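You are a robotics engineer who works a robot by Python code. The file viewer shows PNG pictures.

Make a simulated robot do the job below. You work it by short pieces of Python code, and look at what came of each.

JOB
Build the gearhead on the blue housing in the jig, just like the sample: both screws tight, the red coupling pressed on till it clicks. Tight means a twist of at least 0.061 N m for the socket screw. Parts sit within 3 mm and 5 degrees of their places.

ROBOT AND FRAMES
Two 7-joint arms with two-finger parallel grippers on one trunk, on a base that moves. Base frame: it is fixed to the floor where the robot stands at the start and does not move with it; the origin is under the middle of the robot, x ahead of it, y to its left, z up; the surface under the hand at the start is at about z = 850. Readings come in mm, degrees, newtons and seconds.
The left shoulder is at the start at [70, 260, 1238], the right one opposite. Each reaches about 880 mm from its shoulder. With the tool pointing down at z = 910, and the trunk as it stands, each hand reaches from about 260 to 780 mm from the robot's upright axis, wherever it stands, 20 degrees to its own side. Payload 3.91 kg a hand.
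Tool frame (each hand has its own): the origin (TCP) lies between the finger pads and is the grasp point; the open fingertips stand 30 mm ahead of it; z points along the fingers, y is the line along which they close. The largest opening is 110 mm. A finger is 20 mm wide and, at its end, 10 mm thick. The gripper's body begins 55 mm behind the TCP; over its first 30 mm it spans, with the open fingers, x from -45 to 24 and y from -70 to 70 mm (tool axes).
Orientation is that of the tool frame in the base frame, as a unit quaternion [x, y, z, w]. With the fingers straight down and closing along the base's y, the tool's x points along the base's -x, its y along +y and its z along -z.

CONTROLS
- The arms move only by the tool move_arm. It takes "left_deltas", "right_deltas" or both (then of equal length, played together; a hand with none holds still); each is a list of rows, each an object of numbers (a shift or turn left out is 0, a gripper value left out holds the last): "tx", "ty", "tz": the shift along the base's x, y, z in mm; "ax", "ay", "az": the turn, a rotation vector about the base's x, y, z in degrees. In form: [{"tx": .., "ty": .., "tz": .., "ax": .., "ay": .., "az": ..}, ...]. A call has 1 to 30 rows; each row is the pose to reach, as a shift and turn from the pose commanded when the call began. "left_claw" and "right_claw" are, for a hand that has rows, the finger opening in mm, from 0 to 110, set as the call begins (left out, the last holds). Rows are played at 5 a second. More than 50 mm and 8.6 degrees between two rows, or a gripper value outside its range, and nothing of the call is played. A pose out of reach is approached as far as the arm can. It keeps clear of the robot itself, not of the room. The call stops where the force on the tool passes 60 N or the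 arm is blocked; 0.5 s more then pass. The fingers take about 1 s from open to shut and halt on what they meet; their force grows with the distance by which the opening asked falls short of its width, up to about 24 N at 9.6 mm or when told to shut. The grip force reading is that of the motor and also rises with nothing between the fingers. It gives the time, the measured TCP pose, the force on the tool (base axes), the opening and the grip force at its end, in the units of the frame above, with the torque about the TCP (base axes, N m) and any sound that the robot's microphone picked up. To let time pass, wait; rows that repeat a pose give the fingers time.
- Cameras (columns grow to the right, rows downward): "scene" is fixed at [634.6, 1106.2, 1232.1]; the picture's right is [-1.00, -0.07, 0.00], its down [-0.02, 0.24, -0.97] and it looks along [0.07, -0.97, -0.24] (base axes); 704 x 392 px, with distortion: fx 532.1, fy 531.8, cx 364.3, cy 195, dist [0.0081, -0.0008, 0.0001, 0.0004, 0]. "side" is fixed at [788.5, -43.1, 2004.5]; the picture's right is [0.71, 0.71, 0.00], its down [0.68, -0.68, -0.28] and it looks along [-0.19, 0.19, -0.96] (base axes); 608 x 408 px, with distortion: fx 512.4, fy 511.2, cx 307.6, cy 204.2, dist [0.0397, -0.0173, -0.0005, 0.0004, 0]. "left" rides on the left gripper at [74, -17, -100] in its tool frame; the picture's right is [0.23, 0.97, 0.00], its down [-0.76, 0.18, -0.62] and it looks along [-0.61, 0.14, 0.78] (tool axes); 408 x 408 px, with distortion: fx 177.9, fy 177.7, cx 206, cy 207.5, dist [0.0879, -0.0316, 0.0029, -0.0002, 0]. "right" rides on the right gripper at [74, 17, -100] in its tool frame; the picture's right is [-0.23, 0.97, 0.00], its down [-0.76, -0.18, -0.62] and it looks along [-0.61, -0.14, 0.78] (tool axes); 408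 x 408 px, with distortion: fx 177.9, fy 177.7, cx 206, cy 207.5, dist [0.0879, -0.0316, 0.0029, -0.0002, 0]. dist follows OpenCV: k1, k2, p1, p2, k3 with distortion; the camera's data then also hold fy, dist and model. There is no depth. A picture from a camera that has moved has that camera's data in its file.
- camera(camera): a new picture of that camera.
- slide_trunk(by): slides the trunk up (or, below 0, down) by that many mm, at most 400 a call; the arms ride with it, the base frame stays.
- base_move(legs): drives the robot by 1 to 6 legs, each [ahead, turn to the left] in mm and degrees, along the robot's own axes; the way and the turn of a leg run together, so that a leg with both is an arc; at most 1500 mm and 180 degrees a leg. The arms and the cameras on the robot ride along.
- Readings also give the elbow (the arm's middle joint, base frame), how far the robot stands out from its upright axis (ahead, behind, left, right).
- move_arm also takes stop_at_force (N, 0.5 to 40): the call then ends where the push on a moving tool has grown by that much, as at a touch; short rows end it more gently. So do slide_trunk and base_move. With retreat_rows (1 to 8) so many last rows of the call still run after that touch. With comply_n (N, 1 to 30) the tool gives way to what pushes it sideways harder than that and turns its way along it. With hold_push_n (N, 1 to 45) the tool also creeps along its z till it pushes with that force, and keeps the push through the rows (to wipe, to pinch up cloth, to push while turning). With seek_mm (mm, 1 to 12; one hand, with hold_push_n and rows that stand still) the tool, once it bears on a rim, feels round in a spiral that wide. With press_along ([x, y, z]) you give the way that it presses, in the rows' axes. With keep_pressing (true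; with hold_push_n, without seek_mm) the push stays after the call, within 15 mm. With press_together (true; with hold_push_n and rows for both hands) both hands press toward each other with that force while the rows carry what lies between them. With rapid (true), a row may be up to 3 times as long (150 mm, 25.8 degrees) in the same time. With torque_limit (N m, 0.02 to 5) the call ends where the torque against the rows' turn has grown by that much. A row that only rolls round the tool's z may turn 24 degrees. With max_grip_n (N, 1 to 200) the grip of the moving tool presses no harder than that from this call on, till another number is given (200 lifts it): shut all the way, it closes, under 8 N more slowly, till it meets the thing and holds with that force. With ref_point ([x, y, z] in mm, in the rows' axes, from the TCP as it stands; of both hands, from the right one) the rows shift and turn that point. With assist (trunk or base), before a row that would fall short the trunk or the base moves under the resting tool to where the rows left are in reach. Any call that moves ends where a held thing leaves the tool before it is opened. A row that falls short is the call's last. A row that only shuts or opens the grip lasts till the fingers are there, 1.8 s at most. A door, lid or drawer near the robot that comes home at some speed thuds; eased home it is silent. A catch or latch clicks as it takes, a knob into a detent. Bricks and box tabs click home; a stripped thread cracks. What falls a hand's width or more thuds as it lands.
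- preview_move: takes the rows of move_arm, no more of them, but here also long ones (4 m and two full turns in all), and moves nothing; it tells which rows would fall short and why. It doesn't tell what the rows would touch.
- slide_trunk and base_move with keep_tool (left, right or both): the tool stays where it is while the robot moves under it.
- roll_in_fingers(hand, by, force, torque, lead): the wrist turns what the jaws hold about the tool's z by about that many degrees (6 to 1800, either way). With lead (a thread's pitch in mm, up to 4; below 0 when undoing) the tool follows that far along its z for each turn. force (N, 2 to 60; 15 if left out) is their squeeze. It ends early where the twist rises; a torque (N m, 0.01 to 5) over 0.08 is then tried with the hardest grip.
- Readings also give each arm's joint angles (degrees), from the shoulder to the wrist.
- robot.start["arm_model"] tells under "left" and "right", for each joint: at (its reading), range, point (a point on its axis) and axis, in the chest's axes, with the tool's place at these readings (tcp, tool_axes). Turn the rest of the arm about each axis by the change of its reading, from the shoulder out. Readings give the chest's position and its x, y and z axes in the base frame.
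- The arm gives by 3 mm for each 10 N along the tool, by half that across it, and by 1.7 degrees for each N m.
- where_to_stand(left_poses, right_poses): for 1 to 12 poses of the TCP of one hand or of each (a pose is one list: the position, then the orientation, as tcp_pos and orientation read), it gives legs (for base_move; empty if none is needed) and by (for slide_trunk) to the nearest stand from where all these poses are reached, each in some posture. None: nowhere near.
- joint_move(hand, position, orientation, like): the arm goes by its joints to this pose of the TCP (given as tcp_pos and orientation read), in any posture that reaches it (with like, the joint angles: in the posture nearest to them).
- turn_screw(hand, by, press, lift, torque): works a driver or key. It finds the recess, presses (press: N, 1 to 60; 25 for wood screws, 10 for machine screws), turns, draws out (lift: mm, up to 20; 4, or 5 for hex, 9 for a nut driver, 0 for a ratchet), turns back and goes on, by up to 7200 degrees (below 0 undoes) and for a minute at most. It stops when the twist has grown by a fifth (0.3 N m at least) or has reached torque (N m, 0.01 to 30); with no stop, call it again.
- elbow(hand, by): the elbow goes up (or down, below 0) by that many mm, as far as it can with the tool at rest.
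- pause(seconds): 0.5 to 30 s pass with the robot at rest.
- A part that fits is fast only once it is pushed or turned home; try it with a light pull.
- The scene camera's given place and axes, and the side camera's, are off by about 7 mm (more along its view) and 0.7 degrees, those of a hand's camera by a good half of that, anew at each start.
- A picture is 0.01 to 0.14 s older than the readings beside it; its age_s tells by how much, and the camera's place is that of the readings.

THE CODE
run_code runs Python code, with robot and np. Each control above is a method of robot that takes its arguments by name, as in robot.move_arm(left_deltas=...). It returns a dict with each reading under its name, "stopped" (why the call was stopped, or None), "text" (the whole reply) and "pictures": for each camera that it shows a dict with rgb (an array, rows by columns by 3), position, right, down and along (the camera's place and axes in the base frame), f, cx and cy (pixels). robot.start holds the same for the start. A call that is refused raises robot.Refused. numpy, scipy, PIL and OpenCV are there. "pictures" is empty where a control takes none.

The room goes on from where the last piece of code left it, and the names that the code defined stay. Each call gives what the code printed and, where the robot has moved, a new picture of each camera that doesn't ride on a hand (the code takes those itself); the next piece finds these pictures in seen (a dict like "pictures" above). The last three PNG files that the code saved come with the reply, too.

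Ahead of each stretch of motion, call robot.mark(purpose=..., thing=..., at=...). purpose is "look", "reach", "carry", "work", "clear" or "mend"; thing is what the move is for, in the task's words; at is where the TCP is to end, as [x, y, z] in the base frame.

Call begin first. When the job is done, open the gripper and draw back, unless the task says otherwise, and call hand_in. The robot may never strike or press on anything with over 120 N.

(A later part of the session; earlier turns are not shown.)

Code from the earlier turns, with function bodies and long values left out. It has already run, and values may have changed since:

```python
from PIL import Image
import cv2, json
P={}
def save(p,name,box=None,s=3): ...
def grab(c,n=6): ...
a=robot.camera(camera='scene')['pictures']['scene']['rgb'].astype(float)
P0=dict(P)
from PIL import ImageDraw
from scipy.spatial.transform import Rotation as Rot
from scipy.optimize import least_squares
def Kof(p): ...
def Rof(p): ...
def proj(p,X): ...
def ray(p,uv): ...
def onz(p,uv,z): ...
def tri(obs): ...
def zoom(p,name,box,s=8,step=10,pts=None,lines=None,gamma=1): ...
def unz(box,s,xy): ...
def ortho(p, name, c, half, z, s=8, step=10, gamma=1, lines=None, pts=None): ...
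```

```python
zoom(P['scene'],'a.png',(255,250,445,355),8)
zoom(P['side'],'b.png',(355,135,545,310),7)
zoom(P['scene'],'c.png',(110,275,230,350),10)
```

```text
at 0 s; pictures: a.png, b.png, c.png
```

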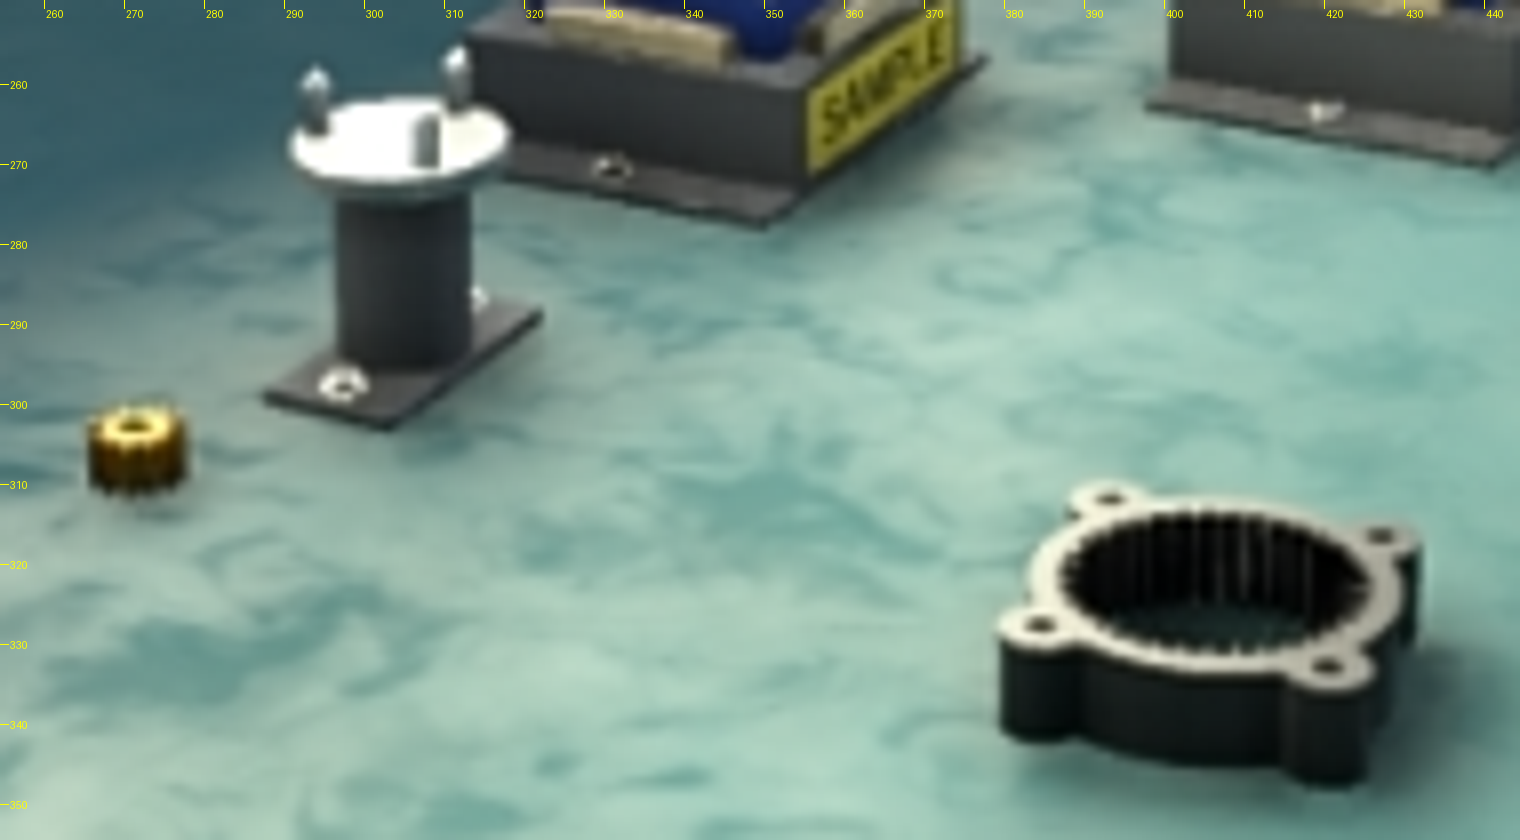

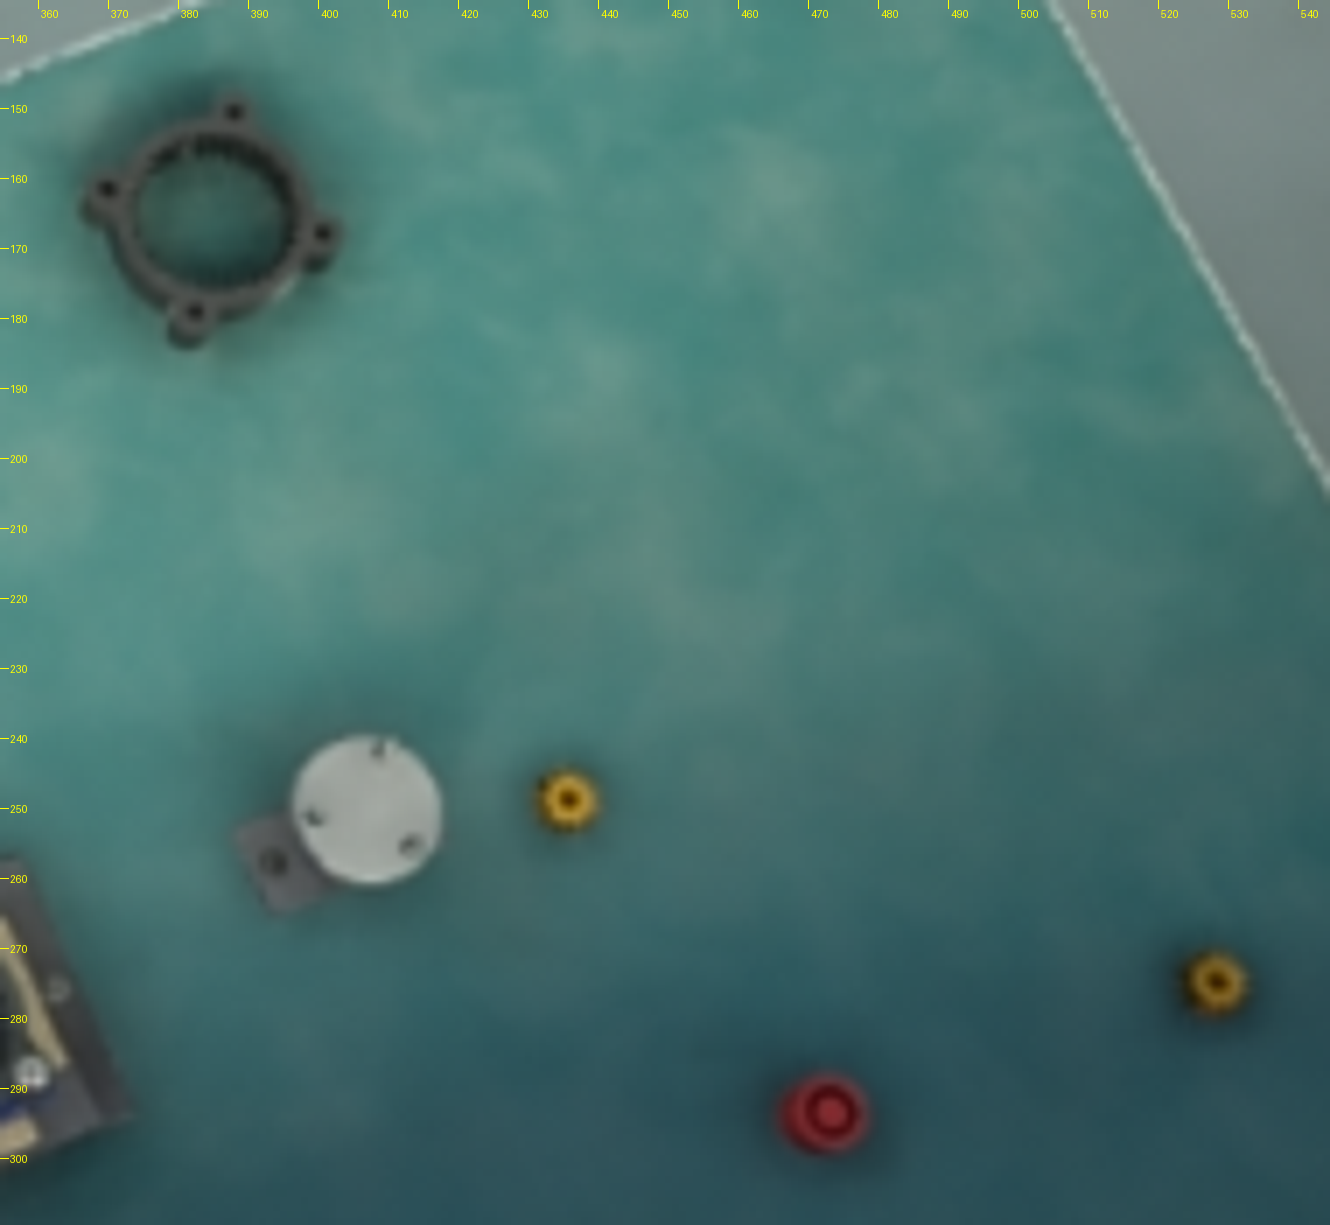

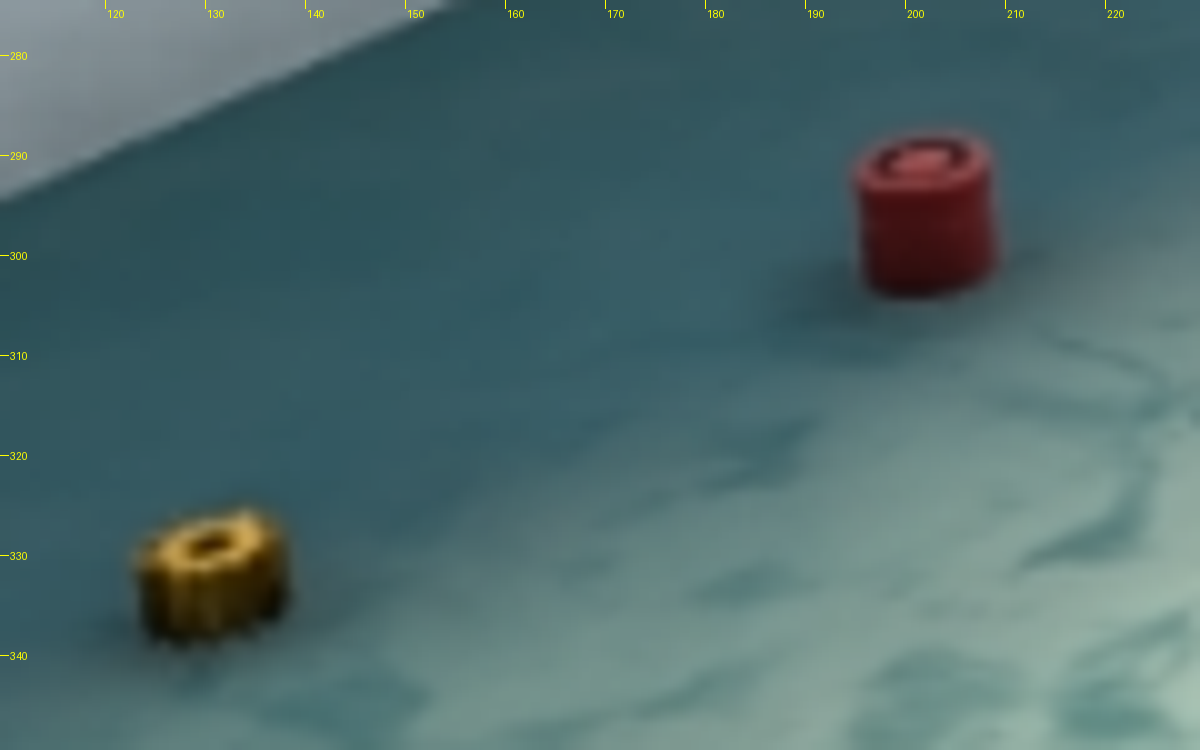

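```python
V={}   # views: name -> (cam, picture)
for c in P0: V[c+'0']=(c,P0[c])
OBS=[]
def add(view,box,s,w=1,**pts):
    for k,xy in pts.items(): OBS.append((view,k,unz(box,s,xy),w))
add('scene0',(255,250),8,rA=(1111,498),rB=(1381,537),rC=(1328,666),rD=(1041,624),p1=(135,425),car=(400,140),hs1=(343,383))
add('scene0',(390,185),12,hc=(484,609),tF=(288,630),tN=(681,591),d1b=(585,668),d1t=(587,516),d2b=(397,543),sun=(820,256),p3=(695,283),kL=(1190,375),kS=(1140,250),rs2=(1101,428),cov=(276,402),hk1=(622,697),hk2=(228,645),hk4=(742,586),jp1=(622,1028),jp2=(97,935))
add('scene0',(110,275),10,p2=(211,545),cpl=(922,160))
add('scene0',(300,200),12,scpl=(533,157))
add('side0',(355,135),7,rB=(108,189),rC=(234,112),rD=(323,233),rA=(195,312),p1=(569,799),p2=(1217,981),cpl=(831,1111),car=(367,809),hs2=(273,861))
add('side0',(70,265),8,p3=(517,596),sun=(702,295),kL=(507,136),kS=(212,383),rs1=(160,346),rs2=(581,177),cov=(1148,474),rk1=(107,277),rk2=(583,83),rk3=(638,250),rk4=(160,445))
add('side0',(230,205),6.5,hc=(266,256),tN=(168,215),tF=(367,294),d1b=(310,153),d2b=(222,345),scpl=(742,486))
add('left0',(0,30),6,rB=(1234,720),rC=(1368,785),rD=(1297,902),rA=(1171,846),p1=(1020,1187),car=(870,1160),hc=(72,401),tF=(182,554),d1b=(203,377),d1t=(120,390),hs1=(947,1110),hs2=(847,1064),hk1=(246,366),hk2=(215,596),jp1=(478,376),jp2=(416,641))
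add('right0',(110,110),11,p3=(505,703),sun=(805,628),kL=(647,269),kS=(236,351),rs1=(175,240),rs2=(707,332),cov=(1106,924),rk1=(122,117),rk2=(750,230),rk3=(745,440),rk4=(156,347))
CAL={c:np.zeros(6) for c in P0}
def corr(p,d):
    q=dict(p); R=Rof(p); q['position']=p['position']+d[:3]@R
    R2=Rot.from_rotvec(np.radians(d[3:])).as_matrix().T@R
    q['right'],q['down'],q['along']=R2; return q
def cv(v): return corr(V[v][1],CAL[V[v][0]])
def BA(extra=None,verbose=True):
    global PT
    from collections import Counter
    cnt=Counter(o[1] for o in OBS); names=[k for k in cnt if cnt[k]>1]
    obs=[o for o in OBS if o[1] in names]; cams=list(CAL)
    X0=[tri([(cv(o[0]),o[2]) for o in obs if o[1]==k])[0] for k in names]
    x0=np.r_[np.concatenate([CAL[c] for c in cams]),np.ravel(X0)]
    byv={}
    for o in obs: byv.setdefault(o[0],[]).append(o)
    def f(x):
        C={c:x[6*i:6*i+6] for i,c in enumerate(cams)}; X=dict(zip(names,x[24:].reshape(-1,3))); r=[]
        for v,os_ in byv.items():
            p=corr(V[v][1],C[V[v][0]])
            r.append(((proj(p,[X[o[1]] for o in os_])-[o[2] for o in os_])*np.array([[o[3]] for o in os_])/0.3).ravel())
        for c in cams: r.append(C[c]/(np.array([5,5,8,.5,.5,.5])*(1 if c in('scene','side') else .55)))
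        if extra: r.append(np.ravel(extra(X,C)))
        return np.concatenate(r)
    s=least_squares(f,x0,loss='soft_l1',f_scale=2)
    for i,c in enumerate(cams): CAL[c]=s.x[6*i:6*i+6]
    PT=dict(zip(names,s.x[24:].reshape(-1,3)))
    sd=np.sqrt(np.diag(np.linalg.inv(s.jac.T@s.jac)))
    for i,c in enumerate(cams): print(c,CAL[c],sd[6*i:6*i+6])
    if verbose:
        for i,k in enumerate(names): print(k,PT[k],sd[24+3*i:27+3*i],' '.join('%s:%.1f'%(o[0],np.linalg.norm(proj(cv(o[0]),PT[k])[0]-o[2])) for o in obs if o[1]==k))
BA()
```

```text
scene [ 2.62 -1.95  5.95  0.43  0.16 -0.08] [3.63 4.1  5.52 0.23 0.18 0.23]
side [-0.26  1.45 -1.16  0.06  0.05  0.34] [3.82 4.22 5.   0.22 0.19 0.19]
left [ 1.65  0.98  5.24 -0.03  0.21 -0.2 ] [2.4  2.12 3.02 0.21 0.25 0.18]
right [-0.97 -0.4  -2.07 -0.05 -0.09  0.11] [2.46 2.33 3.41 0.24 0.24 0.22]
rA [639.86 353.11 868.41] [2.87 2.68 3.54] scene0:0.0 side0:0.1 left0:0.0
rB [589.31 364.96 868.13] [2.77 2.67 3.55] scene0:0.0 side0:0.1 left0:0.0
rC [600.77 415.78 868.35] [2.8  2.83 3.53] scene0:0.0 side0:0.1 left0:0.1
rD [651.49 404.14 868.38] [2.9  2.83 3.53] scene0:0.0 side0:0.0 left0:0.0
p1 [837.04 317.95 860.09] [3.47 2.83 3.67] scene0:0.0 side0:0.0 left0:0.1
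car [792.98 258.56 899.76] [3.27 2.62 3.52] scene0:0.2 side0:0.1 left0:0.3
hs1 [802.15 279.93 853.11] [3.39 2.83 3.74] scene0:0.0 left0:0.1
hc [570.75  58.61 896.67] [2.79 2.49 3.7 ] scene0:0.2 side0:0.0 left0:0.1
tF [604.36  73.38 897.05] [2.84 2.47 3.67] scene0:0.1 side0:0.0 left0:0.1
tN [536.84  45.06 896.58] [2.77 2.52 3.75] scene0:0.0 side0:0.0
d1b [556.4   93.96 898.67] [2.74 2.42 3.65] scene0:0.1 side0:0.2 left0:0.1
d1t [556.45  93.23 924.14] [2.72 2.5  3.6 ] scene0:0.3 left0:0.2
d2b [583.57  26.85 898.52] [2.89 2.59 3.77] scene0:0.5 side0:0.5
sun [ 488.71 -197.59  893.09] [3.   3.2  4.25] scene0:0.1 side0:0.2 right0:0.1
p3 [ 505.7  -288.56  862.09] [3.2  3.68 4.63] scene0:0.2 side0:0.0 right0:0.2
kL [ 409.62 -211.13  865.25] [3.01 3.31 4.47] scene0:0.1 side0:0.1 right0:0.1
kS [ 405.61 -309.07  866.97] [3.15 3.83 4.73] scene0:0.1 side0:0.2 right0:0.2
rs2 [ 428.79 -205.55  854.55] [3.03 3.3  4.5 ] scene0:0.3 side0:0.3 right0:0.1
cov [ 603.17 -147.79  872.88] [3.16 3.06 4.22] scene0:0.5 side0:0.4 right0:0.1
hk1 [551.53 104.11 897.35] [2.74 2.5  3.7 ] scene0:0.3 left0:0.2
hk2 [614.72  77.31 895.65] [2.89 2.59 3.73] scene0:0.1 left0:0.1
jp1 [551.48 133.73 851.47] [2.79 2.51 3.83] scene0:0.0 left0:0.0
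jp2 [635.46  99.75 851.83] [2.98 2.62 3.87] scene0:0.0 left0:0.0
p2 [1020.52  417.77  859.06] [4.22 3.38 3.83] scene0:0.0 side0:0.1
cpl [959.29 297.4  868.22] [3.95 2.99 3.78] scene0:0.0 side0:0.0
scpl [741.45 107.29 954.65] [3.1  2.48 3.45] scene0:0.0 side0:0.1
hs2 [782.93 236.63 855.33] [3.35 2.65 3.9 ] side0:0.1 left0:0.1
rs1 [ 383.4  -315.55  855.4 ] [3.18 3.93 5.17] side0:0.1 right0:0.1
rk1 [ 358.13 -314.04  854.67] [3.18 3.96 5.29] side0:0.0 right0:0.0
rk2 [ 409.6  -188.23  854.52] [3.02 3.24 4.87] side0:0.0 right0:0.0
rk3 [ 455.59 -207.14  852.66] [3.07 3.33 4.82] side0:0.3 right0:0.4
rk4 [ 404.12 -332.3   854.82] [3.2  4.01 5.12] side0:0.1 right0:0.1
at 0 s; pictures: none, as the robot has not moved
```

```python
TH=np.radians(-22.4); U=np.array([np.cos(TH),np.sin(TH),0]); Vv=np.array([-np.sin(TH),np.cos(TH),0])
uv_=lambda X:np.array([np.dot(X[:2],U[:2]),np.dot(X[:2],Vv[:2])])
sd_=cv('side0')
for px in [(22,278),(482,97),(607,315)]:
    X=onz(sd_,px,850); print(X,uv_(X))
s1=onz(sd_,unz((70,265),8,(495,783)),888); s2=onz(sd_,unz((70,265),8,(643,720)),888); print(s1,s2)
for k in ['hc','p1','p2','p3','cpl','car','sun','cov','kL','kS','scpl']: print(k,uv_(PT[k]))
for px in [(243,185),(170,121),(92,205)]: print('base',onz(sd_,px,200))
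def Rdown(yaw): return Rot.from_euler('z',yaw,degrees=True)*Rot.from_quat([0,1,0,0])
def pose(X,yaw,z=None): 
    return [float(X[0]),float(X[1]),float(X[2] if z is None else z)]+[float(v) for v in Rdown(yaw).as_quat()]
r=robot.where_to_stand(left_poses=[pose(PT['p2'],-22,885),pose(PT['cpl'],-22,885),pose(PT['hc'],-22,930),pose([620,384],-22,885)],right_poses=[pose(PT['hc'],-22,940),pose(s1,-22,910),pose(PT['kS'],-22,890),pose(PT['p3'],-22,885)])
print(r['text'])
zoom(P['scene'],'a.png',(420,0,704,392),3,step=20)
zoom(P['side'],'b.png',(0,0,420,280),3,step=20)
```

```text
[ 223.62 -380.23  850.  ] [ 351.64 -266.33]
[667.22 691.26 850.  ] [353.45 893.36]
[1196.47  470.75  850.  ] [926.81 891.17]
[ 544.27 -316.86  888.  ] [ 559.49 -280.08  888.  ]
hc [505.35 271.68]
p1 [652.72 612.93]
p2 [784.31 775.14]
p3 [577.51 -74.08]
cpl [773.58 640.51]
car [634.62 541.23]
sun [527.13   3.56]
cov [613.98  93.21]
kL [459.17 -39.1 ]
kS [ 492.79 -131.18]
scpl [644.62 381.74]
base [201.29 206.78 200.  ]
base [-185.07  187.4   200.  ]
base [-132.29 -232.68  200.  ]
legs: [[0.0, 33.7], [540.8, 0.0], [0.0, -93.7]]
by: 100.0
at 0 s; pictures: scene, side, a.png, b.png
```

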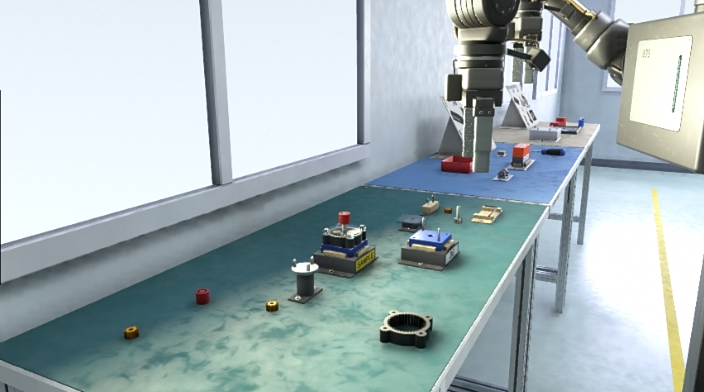

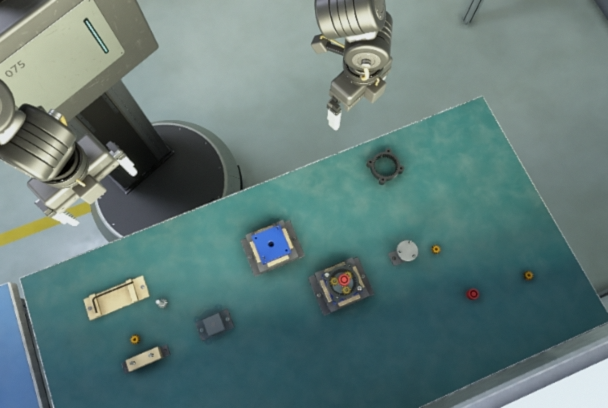

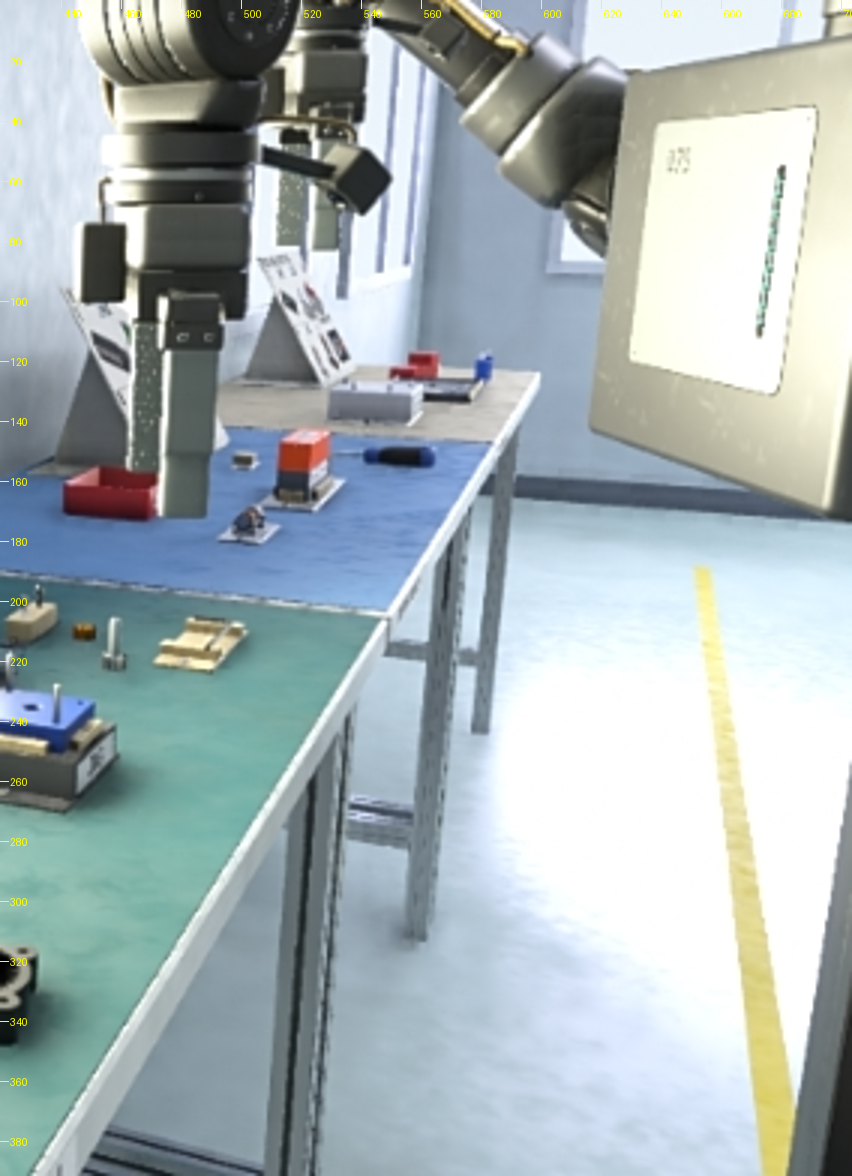

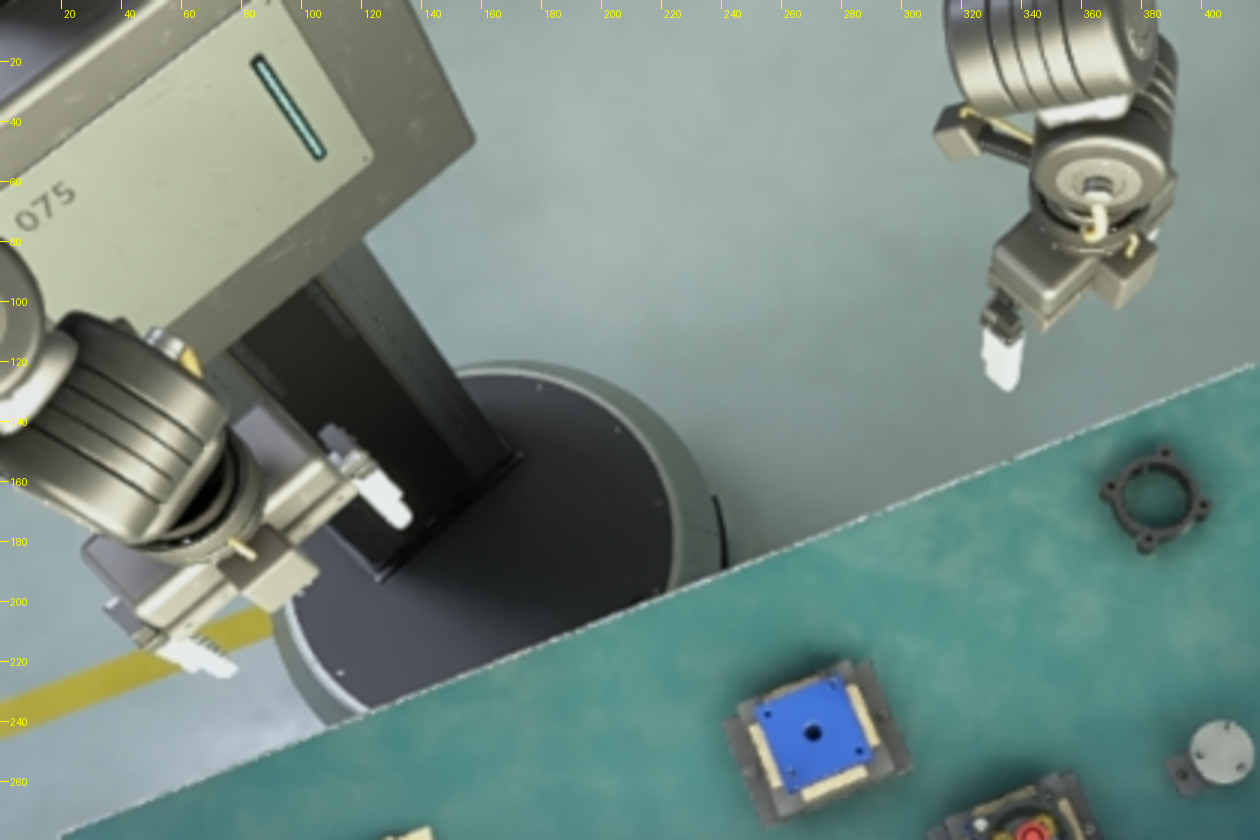

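```python
AM=robot.start['arm_model']
def fk(h,q):
    m=AM[h]; R=np.eye(3); t=np.zeros(3); pts=[];axs=[]
    for i in range(7):
        a=np.array(m['axis'][i]); a/=np.linalg.norm(a); p=np.array(m['point'][i])
        pts.append(R@p+t); axs.append(R@a)
        Ri=cv2.Rodrigues(a*np.radians(q[i]-m['at'][i]))[0]
        t=t+R@(p-Ri@p); R=R@Ri
    return R@np.array(m['tcp'])+t, R@np.array(m['tool_axes']).T, np.array(pts),np.array(axs)
def ik(h,X,Rm,q0=None,it=80,mg=1):
    m=AM[h]; lo,hi=np.array(m['range']).T; lo=lo+mg*0.35;hi=hi-mg*0.35; q=np.array(m['at'] if q0 is None else q0,float)
    for k in range(it):
        p,R,pts,axs=fk(h,q); e=np.r_[(X-p)/300,Rot.from_matrix(Rm@R.T).as_rotvec()]
        if np.linalg.norm(e)<1e-3: break
        J=np.r_[np.cross(axs,p-pts).T/300,axs.T]
        for _ in range(3):
            dq=J.T@np.linalg.solve(J@J.T+1e-3*np.eye(6),e)
            b=((q<=lo)&(dq<0))|((q>=hi)&(dq>0))
            if not b.any(): break
            J[:,b]=0
        dq=np.degrees(dq); dq*=min(1,10/max(np.abs(dq).max(),1e-9)); q=np.clip(q+dq,lo,hi)
    return q,np.linalg.norm(e)*300
def test(stand,zc,items):
    u,v,hd=stand; B=u*U+v*Vv+np.array([0,0,zc]); Rb=Rot.from_euler('z',hd,degrees=True)
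    print('stand',stand,B)
    for h,n,X,yaw in items:
        q,e=ik(h,Rb.inv().apply(np.array(X)-B),(Rb.inv()*Rdown(yaw)).as_matrix())
        print('  ',h,n,yaw,'err %.0f'%e,np.round(q), 'elbow',np.round(fk(h,q)[2][3]))
Z=lambda X,z:np.array([X[0],X[1],z],float)
items=[('left','p2',Z(PT['p2'],885),-22),('left','p2hi',Z(PT['p2'],960),-22),('left','cpl',Z(PT['cpl'],885),-22),('left','car',Z(PT['car'],925),-22),('left','ring',[620,384,885],-22),('left','jig',Z(PT['hc'],930),-22),('left','jig',Z(PT['hc'],930),-112),
('right','jig',Z(PT['hc'],930),-22),('right','jig',Z(PT['hc'],930),68),('right','scr',Z(s1,910),-22),('right','key',Z(PT['kS'],890),-22),('right','key',Z(PT['kS'],890),68),('right','key',Z(PT['kS'],890),-112)]
test((100,330,-22.4),1238,items)
test((100,330,-22.4),1130,items)
test((150,300,-22.4),1130,items)
```

```text
stand (100, 330, -22.4) [ 218.21  266.99 1238.  ]
   left p2 -22 err 4 [  85.   16. -147.   17.  -57.   51.  111.] elbow [435. 346. -60.]
   left p2hi -22 err 0 [  94.   17. -147.   24.  -64.   51.  108.] elbow [437. 356.   1.]
   left cpl -22 err 0 [  91.   15. -129.   44.  -62.   27.  126.] elbow [441. 338. -11.]
   left car -22 err 0 [  99.   25. -117.   97.  -66.    6.  162.] elbow [421. 397.  44.]
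   left ring -22 err 33 [ 106.   36. -147.  137.  -41.  -20.  172.] elbow [382. 467.  64.]
   left jig -22 err 67 [ 85. -10. -96.  78. -84.   2. 172.] elbow [436. 164. -32.]
   left jig -112 err 0 [ 101.  -12. -113.   99.  -64.    7.  111.] elbow [430. 155.  58.]
   right jig -22 err 0 [  95.    7. -105.  116.  -75.   -2. -163.] elbow [ 448. -279.   22.]
   right jig 68 err 189 [  99.  -23. -129.  144.  -84.  -35. -172.] elbow [408. -92.  35.]
   right scr -22 err 155 [ 114.   28. -147.  121.  -54.  -12. -172.] elbow [ 394. -421.  114.]
   right key -22 err 128 [  97.   53. -123.  144.  -84.  -27. -172.] elbow [ 319. -546.   15.]
   right key 68 err 311 [  81.    3. -147.  144.  -84.  -44. -172.] elbow [ 439. -261.  -87.]
   right key -112 err 0 [  91.   70. -111.  115.  -72.   -8. -137.] elbow [ 226. -606.   -7.]
stand (100, 330, -22.4) [ 218.21  266.99 1130.  ]
   left p2 -22 err 2 [  98.   18. -147.   26.  -68.   51.  106.] elbow [436. 358.  24.]
   left p2hi -22 err 12 [ 106.   18. -147.   31.  -73.   52.  103.] elbow [427. 363.  79.]
   left cpl -22 err 0 [ 103.   17. -127.   50.  -71.   30.  125.] elbow [434. 348.  62.]
   left car -22 err 0 [ 111.   26. -113.  101.  -74.   16.  163.] elbow [402. 403. 114.]
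   left ring -22 err 52 [ 128.   40. -147.  143.  -45.   -2.  172.] elbow [322. 491. 165.]
   left jig -22 err 80 [105. -13. -99.  77. -84.  23. 172.] elbow [421. 146.  87.]
   left jig -112 err 0 [ 114.   -9. -105.  103.  -66.   19.  113.] elbow [410. 170. 142.]
   right jig -22 err 0 [ 107.    9.  -98.  120.  -77.   12. -159.] elbow [ 432. -290.  109.]
   right jig 68 err 200 [ 101.  -16. -147.   38.   84.  115. -152.] elbow [ 427. -140.   44.]
   right scr -22 err 154 [ 129.   30. -147.  126.  -55.   -1. -172.] elbow [ 348. -433.  192.]
   right key -22 err 123 [ 115.   53. -122.  144.  -84.   -6. -172.] elbow [ 304. -545.   89.]
   right key 68 err 387 [  76.   14. -147.  144.  -84.  -58. -172.] elbow [ 423. -334. -117.]
   right key -112 err 0 [ 119.   70. -122.  122.  -81.    6. -131.] elbow [ 211. -608.   59.]
stand (150, 300, -22.4) [ 253.   220.2 1130. ]
   left p2 -22 err 0 [ 105.   33. -131.   52.  -71.   30.  109.] elbow [393. 448.  64.]
   left p2hi -22 err 0 [ 112.   31. -134.   48.  -78.   35.  104.] elbow [390. 435. 105.]
   left cpl -22 err 0 [ 106.   29. -123.   71.  -71.   21.  132.] elbow [404. 423.  78.]
   left car -22 err 0 [ 113.   34. -112.  114.  -74.   13.  169.] elbow [379. 447. 116.]
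   left ring -22 err 64 [ 127.   45. -147.  144.  -50.    1.  172.] elbow [308. 514. 150.]
   left jig -22 err 119 [104.  -8. -98.  86. -84.  25. 172.] elbow [430. 178.  87.]
   left jig -112 err 0 [ 114.   -6. -102.  117.  -67.   15.  124.] elbow [413. 189. 146.]
   right jig -22 err 0 [ 108.    3.  -95.  126.  -76.   12. -147.] elbow [ 432. -248.  114.]
   right jig 68 err 215 [ 104.  -23. -147.   43.   84.  115. -143.] elbow [408. -99.  58.]
   right scr -22 err 116 [ 112.   45. -112.  136.  -84.   -1. -172.] elbow [ 339. -510.   98.]
   right key -22 err 99 [ 112.   53. -118.  144.  -84.   -2. -172.] elbow [ 309. -544.   79.]
   right key 68 err 368 [  71.    9. -147.  144.  -84.  -54. -172.] elbow [ 417. -300. -148.]
   right key -112 err 0 [ 119.   73. -120.  136.  -83.    5. -119.] elbow [ 197. -614.   54.]
at 0 s; pictures: none, as the robot has not moved
```

```python
items=[('left','p2',Z(PT['p2'],885),-112),('left','p2hi',Z(PT['p2'],960),-112),('left','cpl',Z(PT['cpl'],885),-112),('left','car',Z(PT['car'],925),-112),('left','ring',[620,384,885],-103),('left','ringhi',[620,384,985],-103),('left','jig',Z(PT['hc'],930),-112),
('right','jig',Z(PT['hc'],930),-22),('right','jig',Z(PT['hc'],930),-112),('right','jighi',Z(PT['hc'],1030),-112),('right','scr',Z(s1,910),-112),('right','sun',Z(PT['sun'],910),-112),('right','key',Z(PT['kL'],890),-112)]
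test((110,330,-22.4),1238,items)
test((110,300,-30),1238,items)
test((130,280,-22.4),1238,items)
print(onz(sd_,(467,22),0))
```

```text
stand (110, 330, -22.4) [ 227.45  263.18 1238.  ]
   left p2 -112 err 0 [  90.   21. -147.   34.  -50.   44.   30.] elbow [430. 377. -23.]
   left p2hi -112 err 0 [ 100.   22. -147.   41.  -57.   45.   28.] elbow [426. 387.  36.]
   left cpl -112 err 0 [  96.   16. -139.   55.  -51.   30.   47.] elbow [439. 348.  15.]
   left car -112 err 0 [ 103.   24. -124.  101.  -60.    7.   75.] elbow [420. 391.  65.]
   left ring -103 err 0 [  93.   37. -123.  142.  -68.  -22.  110.] elbow [388. 467.   2.]
   left ringhi -103 err 26 [ 126.   27. -147.  144.  -42.   -4.  107.] elbow [363. 416. 183.]
   left jig -112 err 0 [ 101.  -12. -112.  101.  -64.    6.  113.] elbow [430. 153.  57.]
   right jig -22 err 0 [  94.    7. -105.  118.  -75.   -3. -161.] elbow [ 448. -277.   21.]
   right jig -112 err 0 [  93.    7. -104.  118.  -77.   -3.  -71.] elbow [ 449. -279.   15.]
   right jighi -112 err 0 [105.   9. -96. 122. -79.  11. -67.] elbow [ 436. -289.   96.]
   right scr -112 err 0 [  94.   52. -110.   94.  -73.    1. -138.] elbow [ 327. -539.    7.]
   right sun -112 err 0 [  91.   51. -106.  123.  -77.   -8. -109.] elbow [ 331. -536.   -5.]
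   right key -112 err 0 [ 105.   56. -136.  133.  -59.  -15. -111.] elbow [ 296. -562.   40.]
stand (110, 300, -30) [ 216.02  235.45 1238.  ]
   left p2 -112 err 0 [  95.   37. -146.   47.  -49.   37.   30.] elbow [383. 474.   4.]
   left p2hi -112 err 0 [ 105.   38. -147.   51.  -57.   37.   26.] elbow [374. 481.  55.]
   left cpl -112 err 0 [  99.   33. -138.   66.  -52.   23.   46.] elbow [398. 448.  28.]
   left car -112 err 0 [ 105.   40. -126.  110.  -62.    3.   75.] elbow [372. 481.  63.]
   left ring -103 err 13 [ 104.   47. -147.  144.  -51.  -27.   98.] elbow [339. 525.  42.]
   left ringhi -103 err 52 [ 127.   50. -147.  144.  -55.   -1.   97.] elbow [292. 537. 135.]
   left jig -112 err 0 [ 100.    0. -113.  114.  -65.    1.  120.] elbow [444. 232.  56.]
   right jig -22 err 0 [  96.   -5. -106.  106.  -73.    1. -167.] elbow [ 443. -195.   29.]
   right jig -112 err 0 [  94.   -5. -104.  106.  -75.   -0.  -78.] elbow [ 444. -197.   18.]
   right jighi -112 err 0 [105.  -3. -96. 109. -78.  12. -75.] elbow [ 433. -207.   97.]
   right scr -112 err 0 [  92.   37. -108.   88.  -73.    3. -137.] elbow [ 391. -463.    4.]
   right sun -112 err 0 [  91.   36. -106.  116.  -76.   -6. -108.] elbow [ 395. -457.   -2.]
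   right key -112 err 0 [  87.   46. -106.  128.  -77.  -13. -107.] elbow [ 353. -512.  -23.]
stand (130, 280, -22.4) [ 226.89  209.33 1238.  ]
   left p2 -112 err 0 [  91.   26. -147.   36.  -50.   43.   26.] elbow [417. 411. -18.]
   left p2hi -112 err 0 [ 101.   28. -147.   42.  -57.   43.   23.] elbow [412. 420.  38.]
   left cpl -112 err 0 [  97.   24. -139.   61.  -51.   27.   44.] elbow [425. 393.  23.]
   left car -112 err 0 [ 104.   32. -125.  106.  -61.    4.   72.] elbow [398. 439.  65.]
   left ring -103 err 2 [ 105.   40. -147.  144.  -49.  -27.   97.] elbow [367. 490.  55.]
   left ringhi -103 err 39 [ 127.   42. -147.  144.  -51.   -2.   95.] elbow [320. 501. 153.]
   left jig -112 err 0 [ 100.   -5. -112.  113.  -65.    1.  117.] elbow [440. 195.  56.]
   right jig -22 err 0 [  95.   -1. -105.  115.  -74.   -2. -155.] elbow [ 447. -221.   24.]
   right jig -112 err 0 [  94.   -1. -104.  115.  -76.   -2.  -65.] elbow [ 447. -223.   17.]
   right jighi -112 err 0 [105.   1. -95. 119. -78.  11. -62.] elbow [ 436. -234.   98.]
   right scr -112 err 0 [  93.   49. -108.  103.  -74.   -2. -127.] elbow [ 339. -528.    3.]
   right sun -112 err 0 [  90.   44. -106.  129.  -78.  -10.  -97.] elbow [ 363. -501.   -8.]
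   right key -112 err 0 [ 109.   41. -147.  139.  -48.  -20.  -98.] elbow [ 358. -497.   71.]
[ 290.6  1472.92    0.  ]
at 0 s; pictures: none, as the robot has not moved
```

```python
robot.mark(purpose='reach',thing='planet carrier',at=[836,384,1130])
r=robot.base_move(legs=[[0,51],[340,0],[0,-73.4]]); print(r['text'])
```

```text
time: 7.8
left_tcp_pos: [833.2, 377.4, 1128.7]
left_orientation: [0.195, 0.981, 0.001, 0.0]
left_ft_force: [-0.8, 0.4, 0.1]
left_wrist_torque: [0.01, -0.04, 0.02]
left_grip_width: 110.1
left_gripper_force: 0.2
left_joint angles: [124.6, 40.8, -117.1, 97.2, -83.8, 24.9, 141.6]
left_elbow: [702.0, 581.4, 1401.3]
right_tcp_pos: [514.5, 18.5, 1228.1]
right_orientation: [0.197, 0.98, 0.0, 0.0]
right_ft_force: [1.1, 0.8, -0.5]
right_wrist_torque: [-0.02, -0.03, -0.01]
right_grip_width: 110.1
right_gripper_force: 0.1
right_joint angles: [129.7, 18.6, -85.0, 121.2, -83.7, 41.1, -163.3]
right_elbow: [399.8, -202.6, 1476.6]
trunk travel left (down, up): [-748.0, 192.0]
robot x, y, heading: [208.6, 253.3, -22.6]
stands out: [582.0, 284.0, 569.0, 414.0]
chest position: [209.8, 258.9, 1239.6]
chest axes: [[0.9228, -0.3853, -0.0002], [0.3853, 0.9228, -0.0007], [0.0005, 0.0006, 1.0]]
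at 8 s; pictures: scene, side
```

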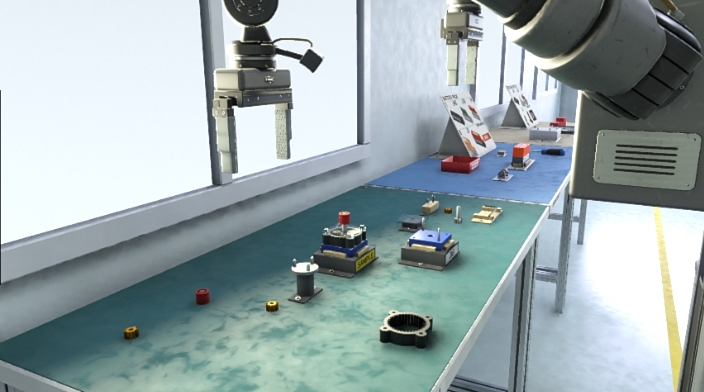

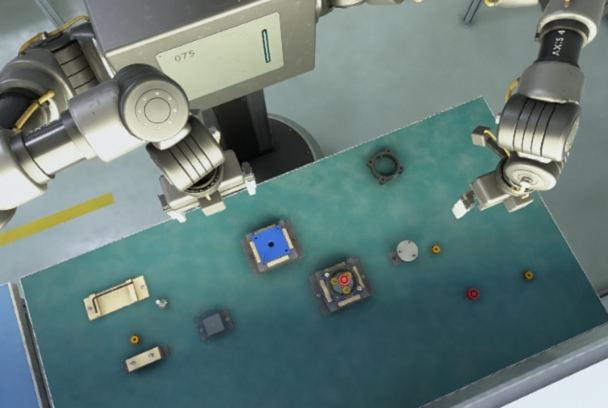

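```python
LAST=r
TCPV={}
def shot(c,name,n=3):
    rr=robot.camera(camera=c)
    p=grab(c,n); V[name]=(c,p)
    if c in('left','right'):
        src=rr if c+'_tcp_pos' in rr else LAST
        TCPV[name]=(np.array(src[c+'_tcp_pos']),Rot.from_quat(src[c+'_orientation']),src[c+'_grip_width'])
    return cv(name)
print(robot.camera(camera='left')['text'])
pl=shot('left','L1'); pr=shot('right','R1')
zoom(pl,'a.png',(0,0,300,250),5,pts=proj(pl,list(PT.values())))
zoom(pr,'b.png',(20,50,330,250),5,pts=proj(pr,list(PT.values())))
```

```text
taken
at 8 s; pictures: a.png, b.png
```

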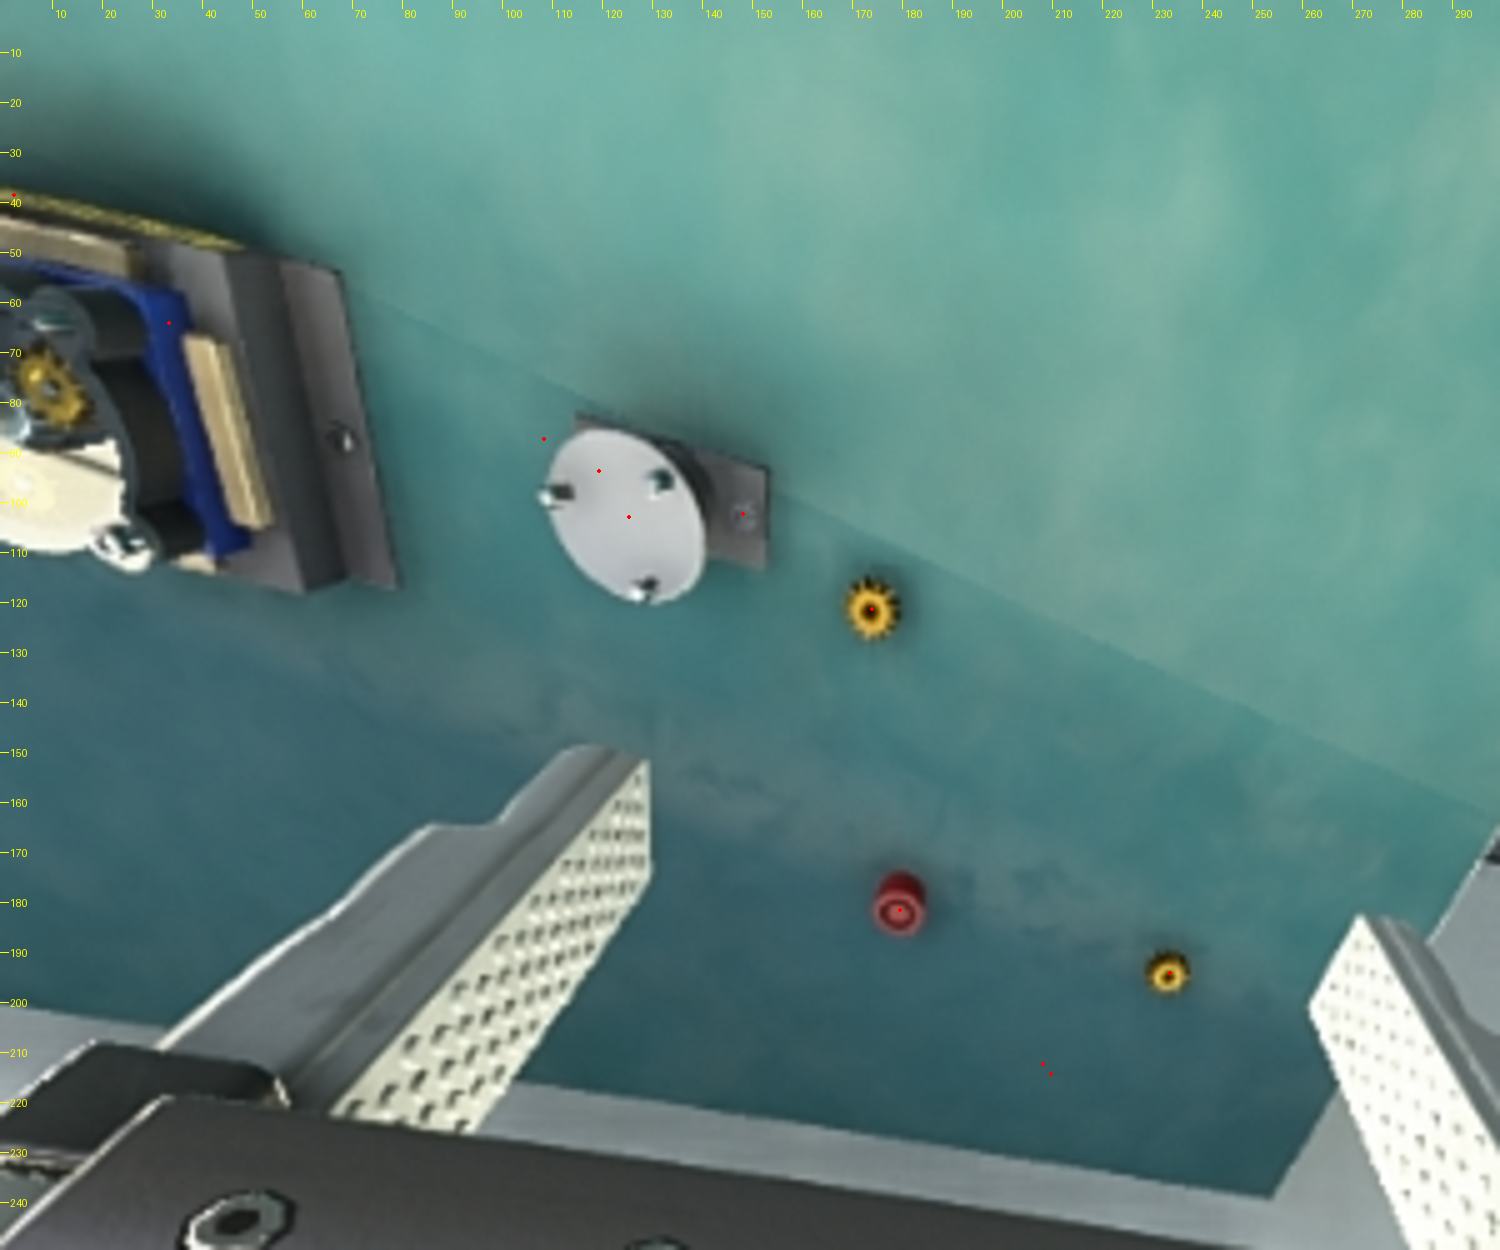

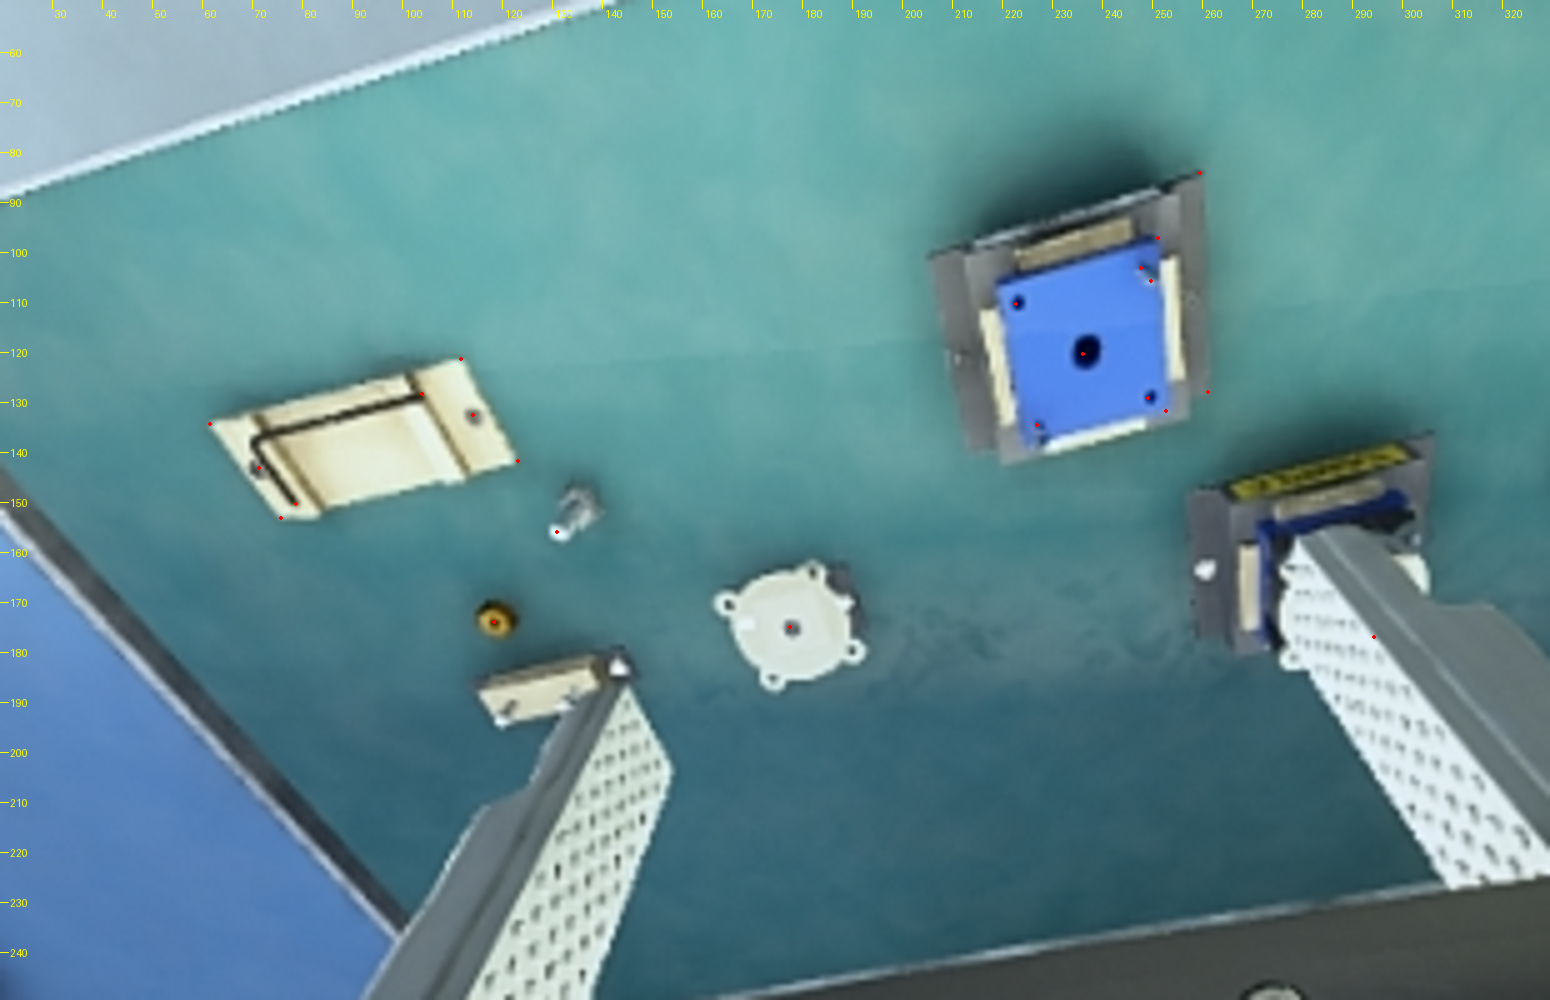

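```python
add('L1',(0,0),5,car=(627,517),p1=(870,611),cpl=(898,913),p2=(1167,975),hs1=(744,516))
add('R1',(20,50),5,hc=(1086,351),tN=(1018,302),tF=(1150,397),hk1=(1159,237),hk2=(1168,411),jp1=(1202,172),jp2=(1210,392),rk1=(209,422),rk2=(464,357),rk3=(518,461),rk4=(281,520),kL=(424,395),kS=(297,504),rs2=(474,416),sun=(560,532),p3=(494,622),cov=(792,628),cvA=(727,604),cvB=(813,573),cvC=(853,651),cvD=(773,679),s1=(502,721))
add('right0',(110,110),11,cvA=(1017,847),cvB=(1203,848),cvD=(1016,998),s1=(443,903),s2=(594,923))
add('scene0',(390,185),12,w=.5,s1=(519,124),s2=(456,160))
def t2b(v,pts): t,R,_=TCPV[v]; return R.apply(pts)+t
for v in ['L1','R1']:
    t,R,_=TCPV[v]; p=V[v][1]; print(R.inv().apply(p['position']-t),R.inv().apply(Rof(p)))
tips=[[a,b,30] for a in(10,-10) for b in(-55,55)]
def pair(ims,name):
    W=sum(i.width for i in ims); H=max(i.height for i in ims); o=Image.new('RGB',(W,H)); x=0
    for i in ims: o.paste(i,(x,0)); x+=i.width
    o.save(name)
q=proj(pl,t2b('L1',tips)); pair([zoom(pl,None,(100,140,150,190),14,pts=q),zoom(pl,None,(245,170,295,220),14,pts=q)],'a.png')
q=proj(pr,t2b('R1',tips)); pair([zoom(P0['right'],None,(120,170,170,220),14,pts=q),zoom(P0['right'],None,(260,145,310,195),14,pts=q)],'b.png')
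```

```text
[  73.49  -16.35 -100.6 ] [[ 0.22  0.97  0.  ]
 [-0.76  0.18 -0.62]
 [-0.61  0.14  0.78]]
[  72.85   17.83 -101.5 ] [[-0.23  0.97  0.  ]
 [-0.76 -0.18 -0.62]
 [-0.61 -0.14  0.78]]
at 8 s; pictures: a.png, b.png
```

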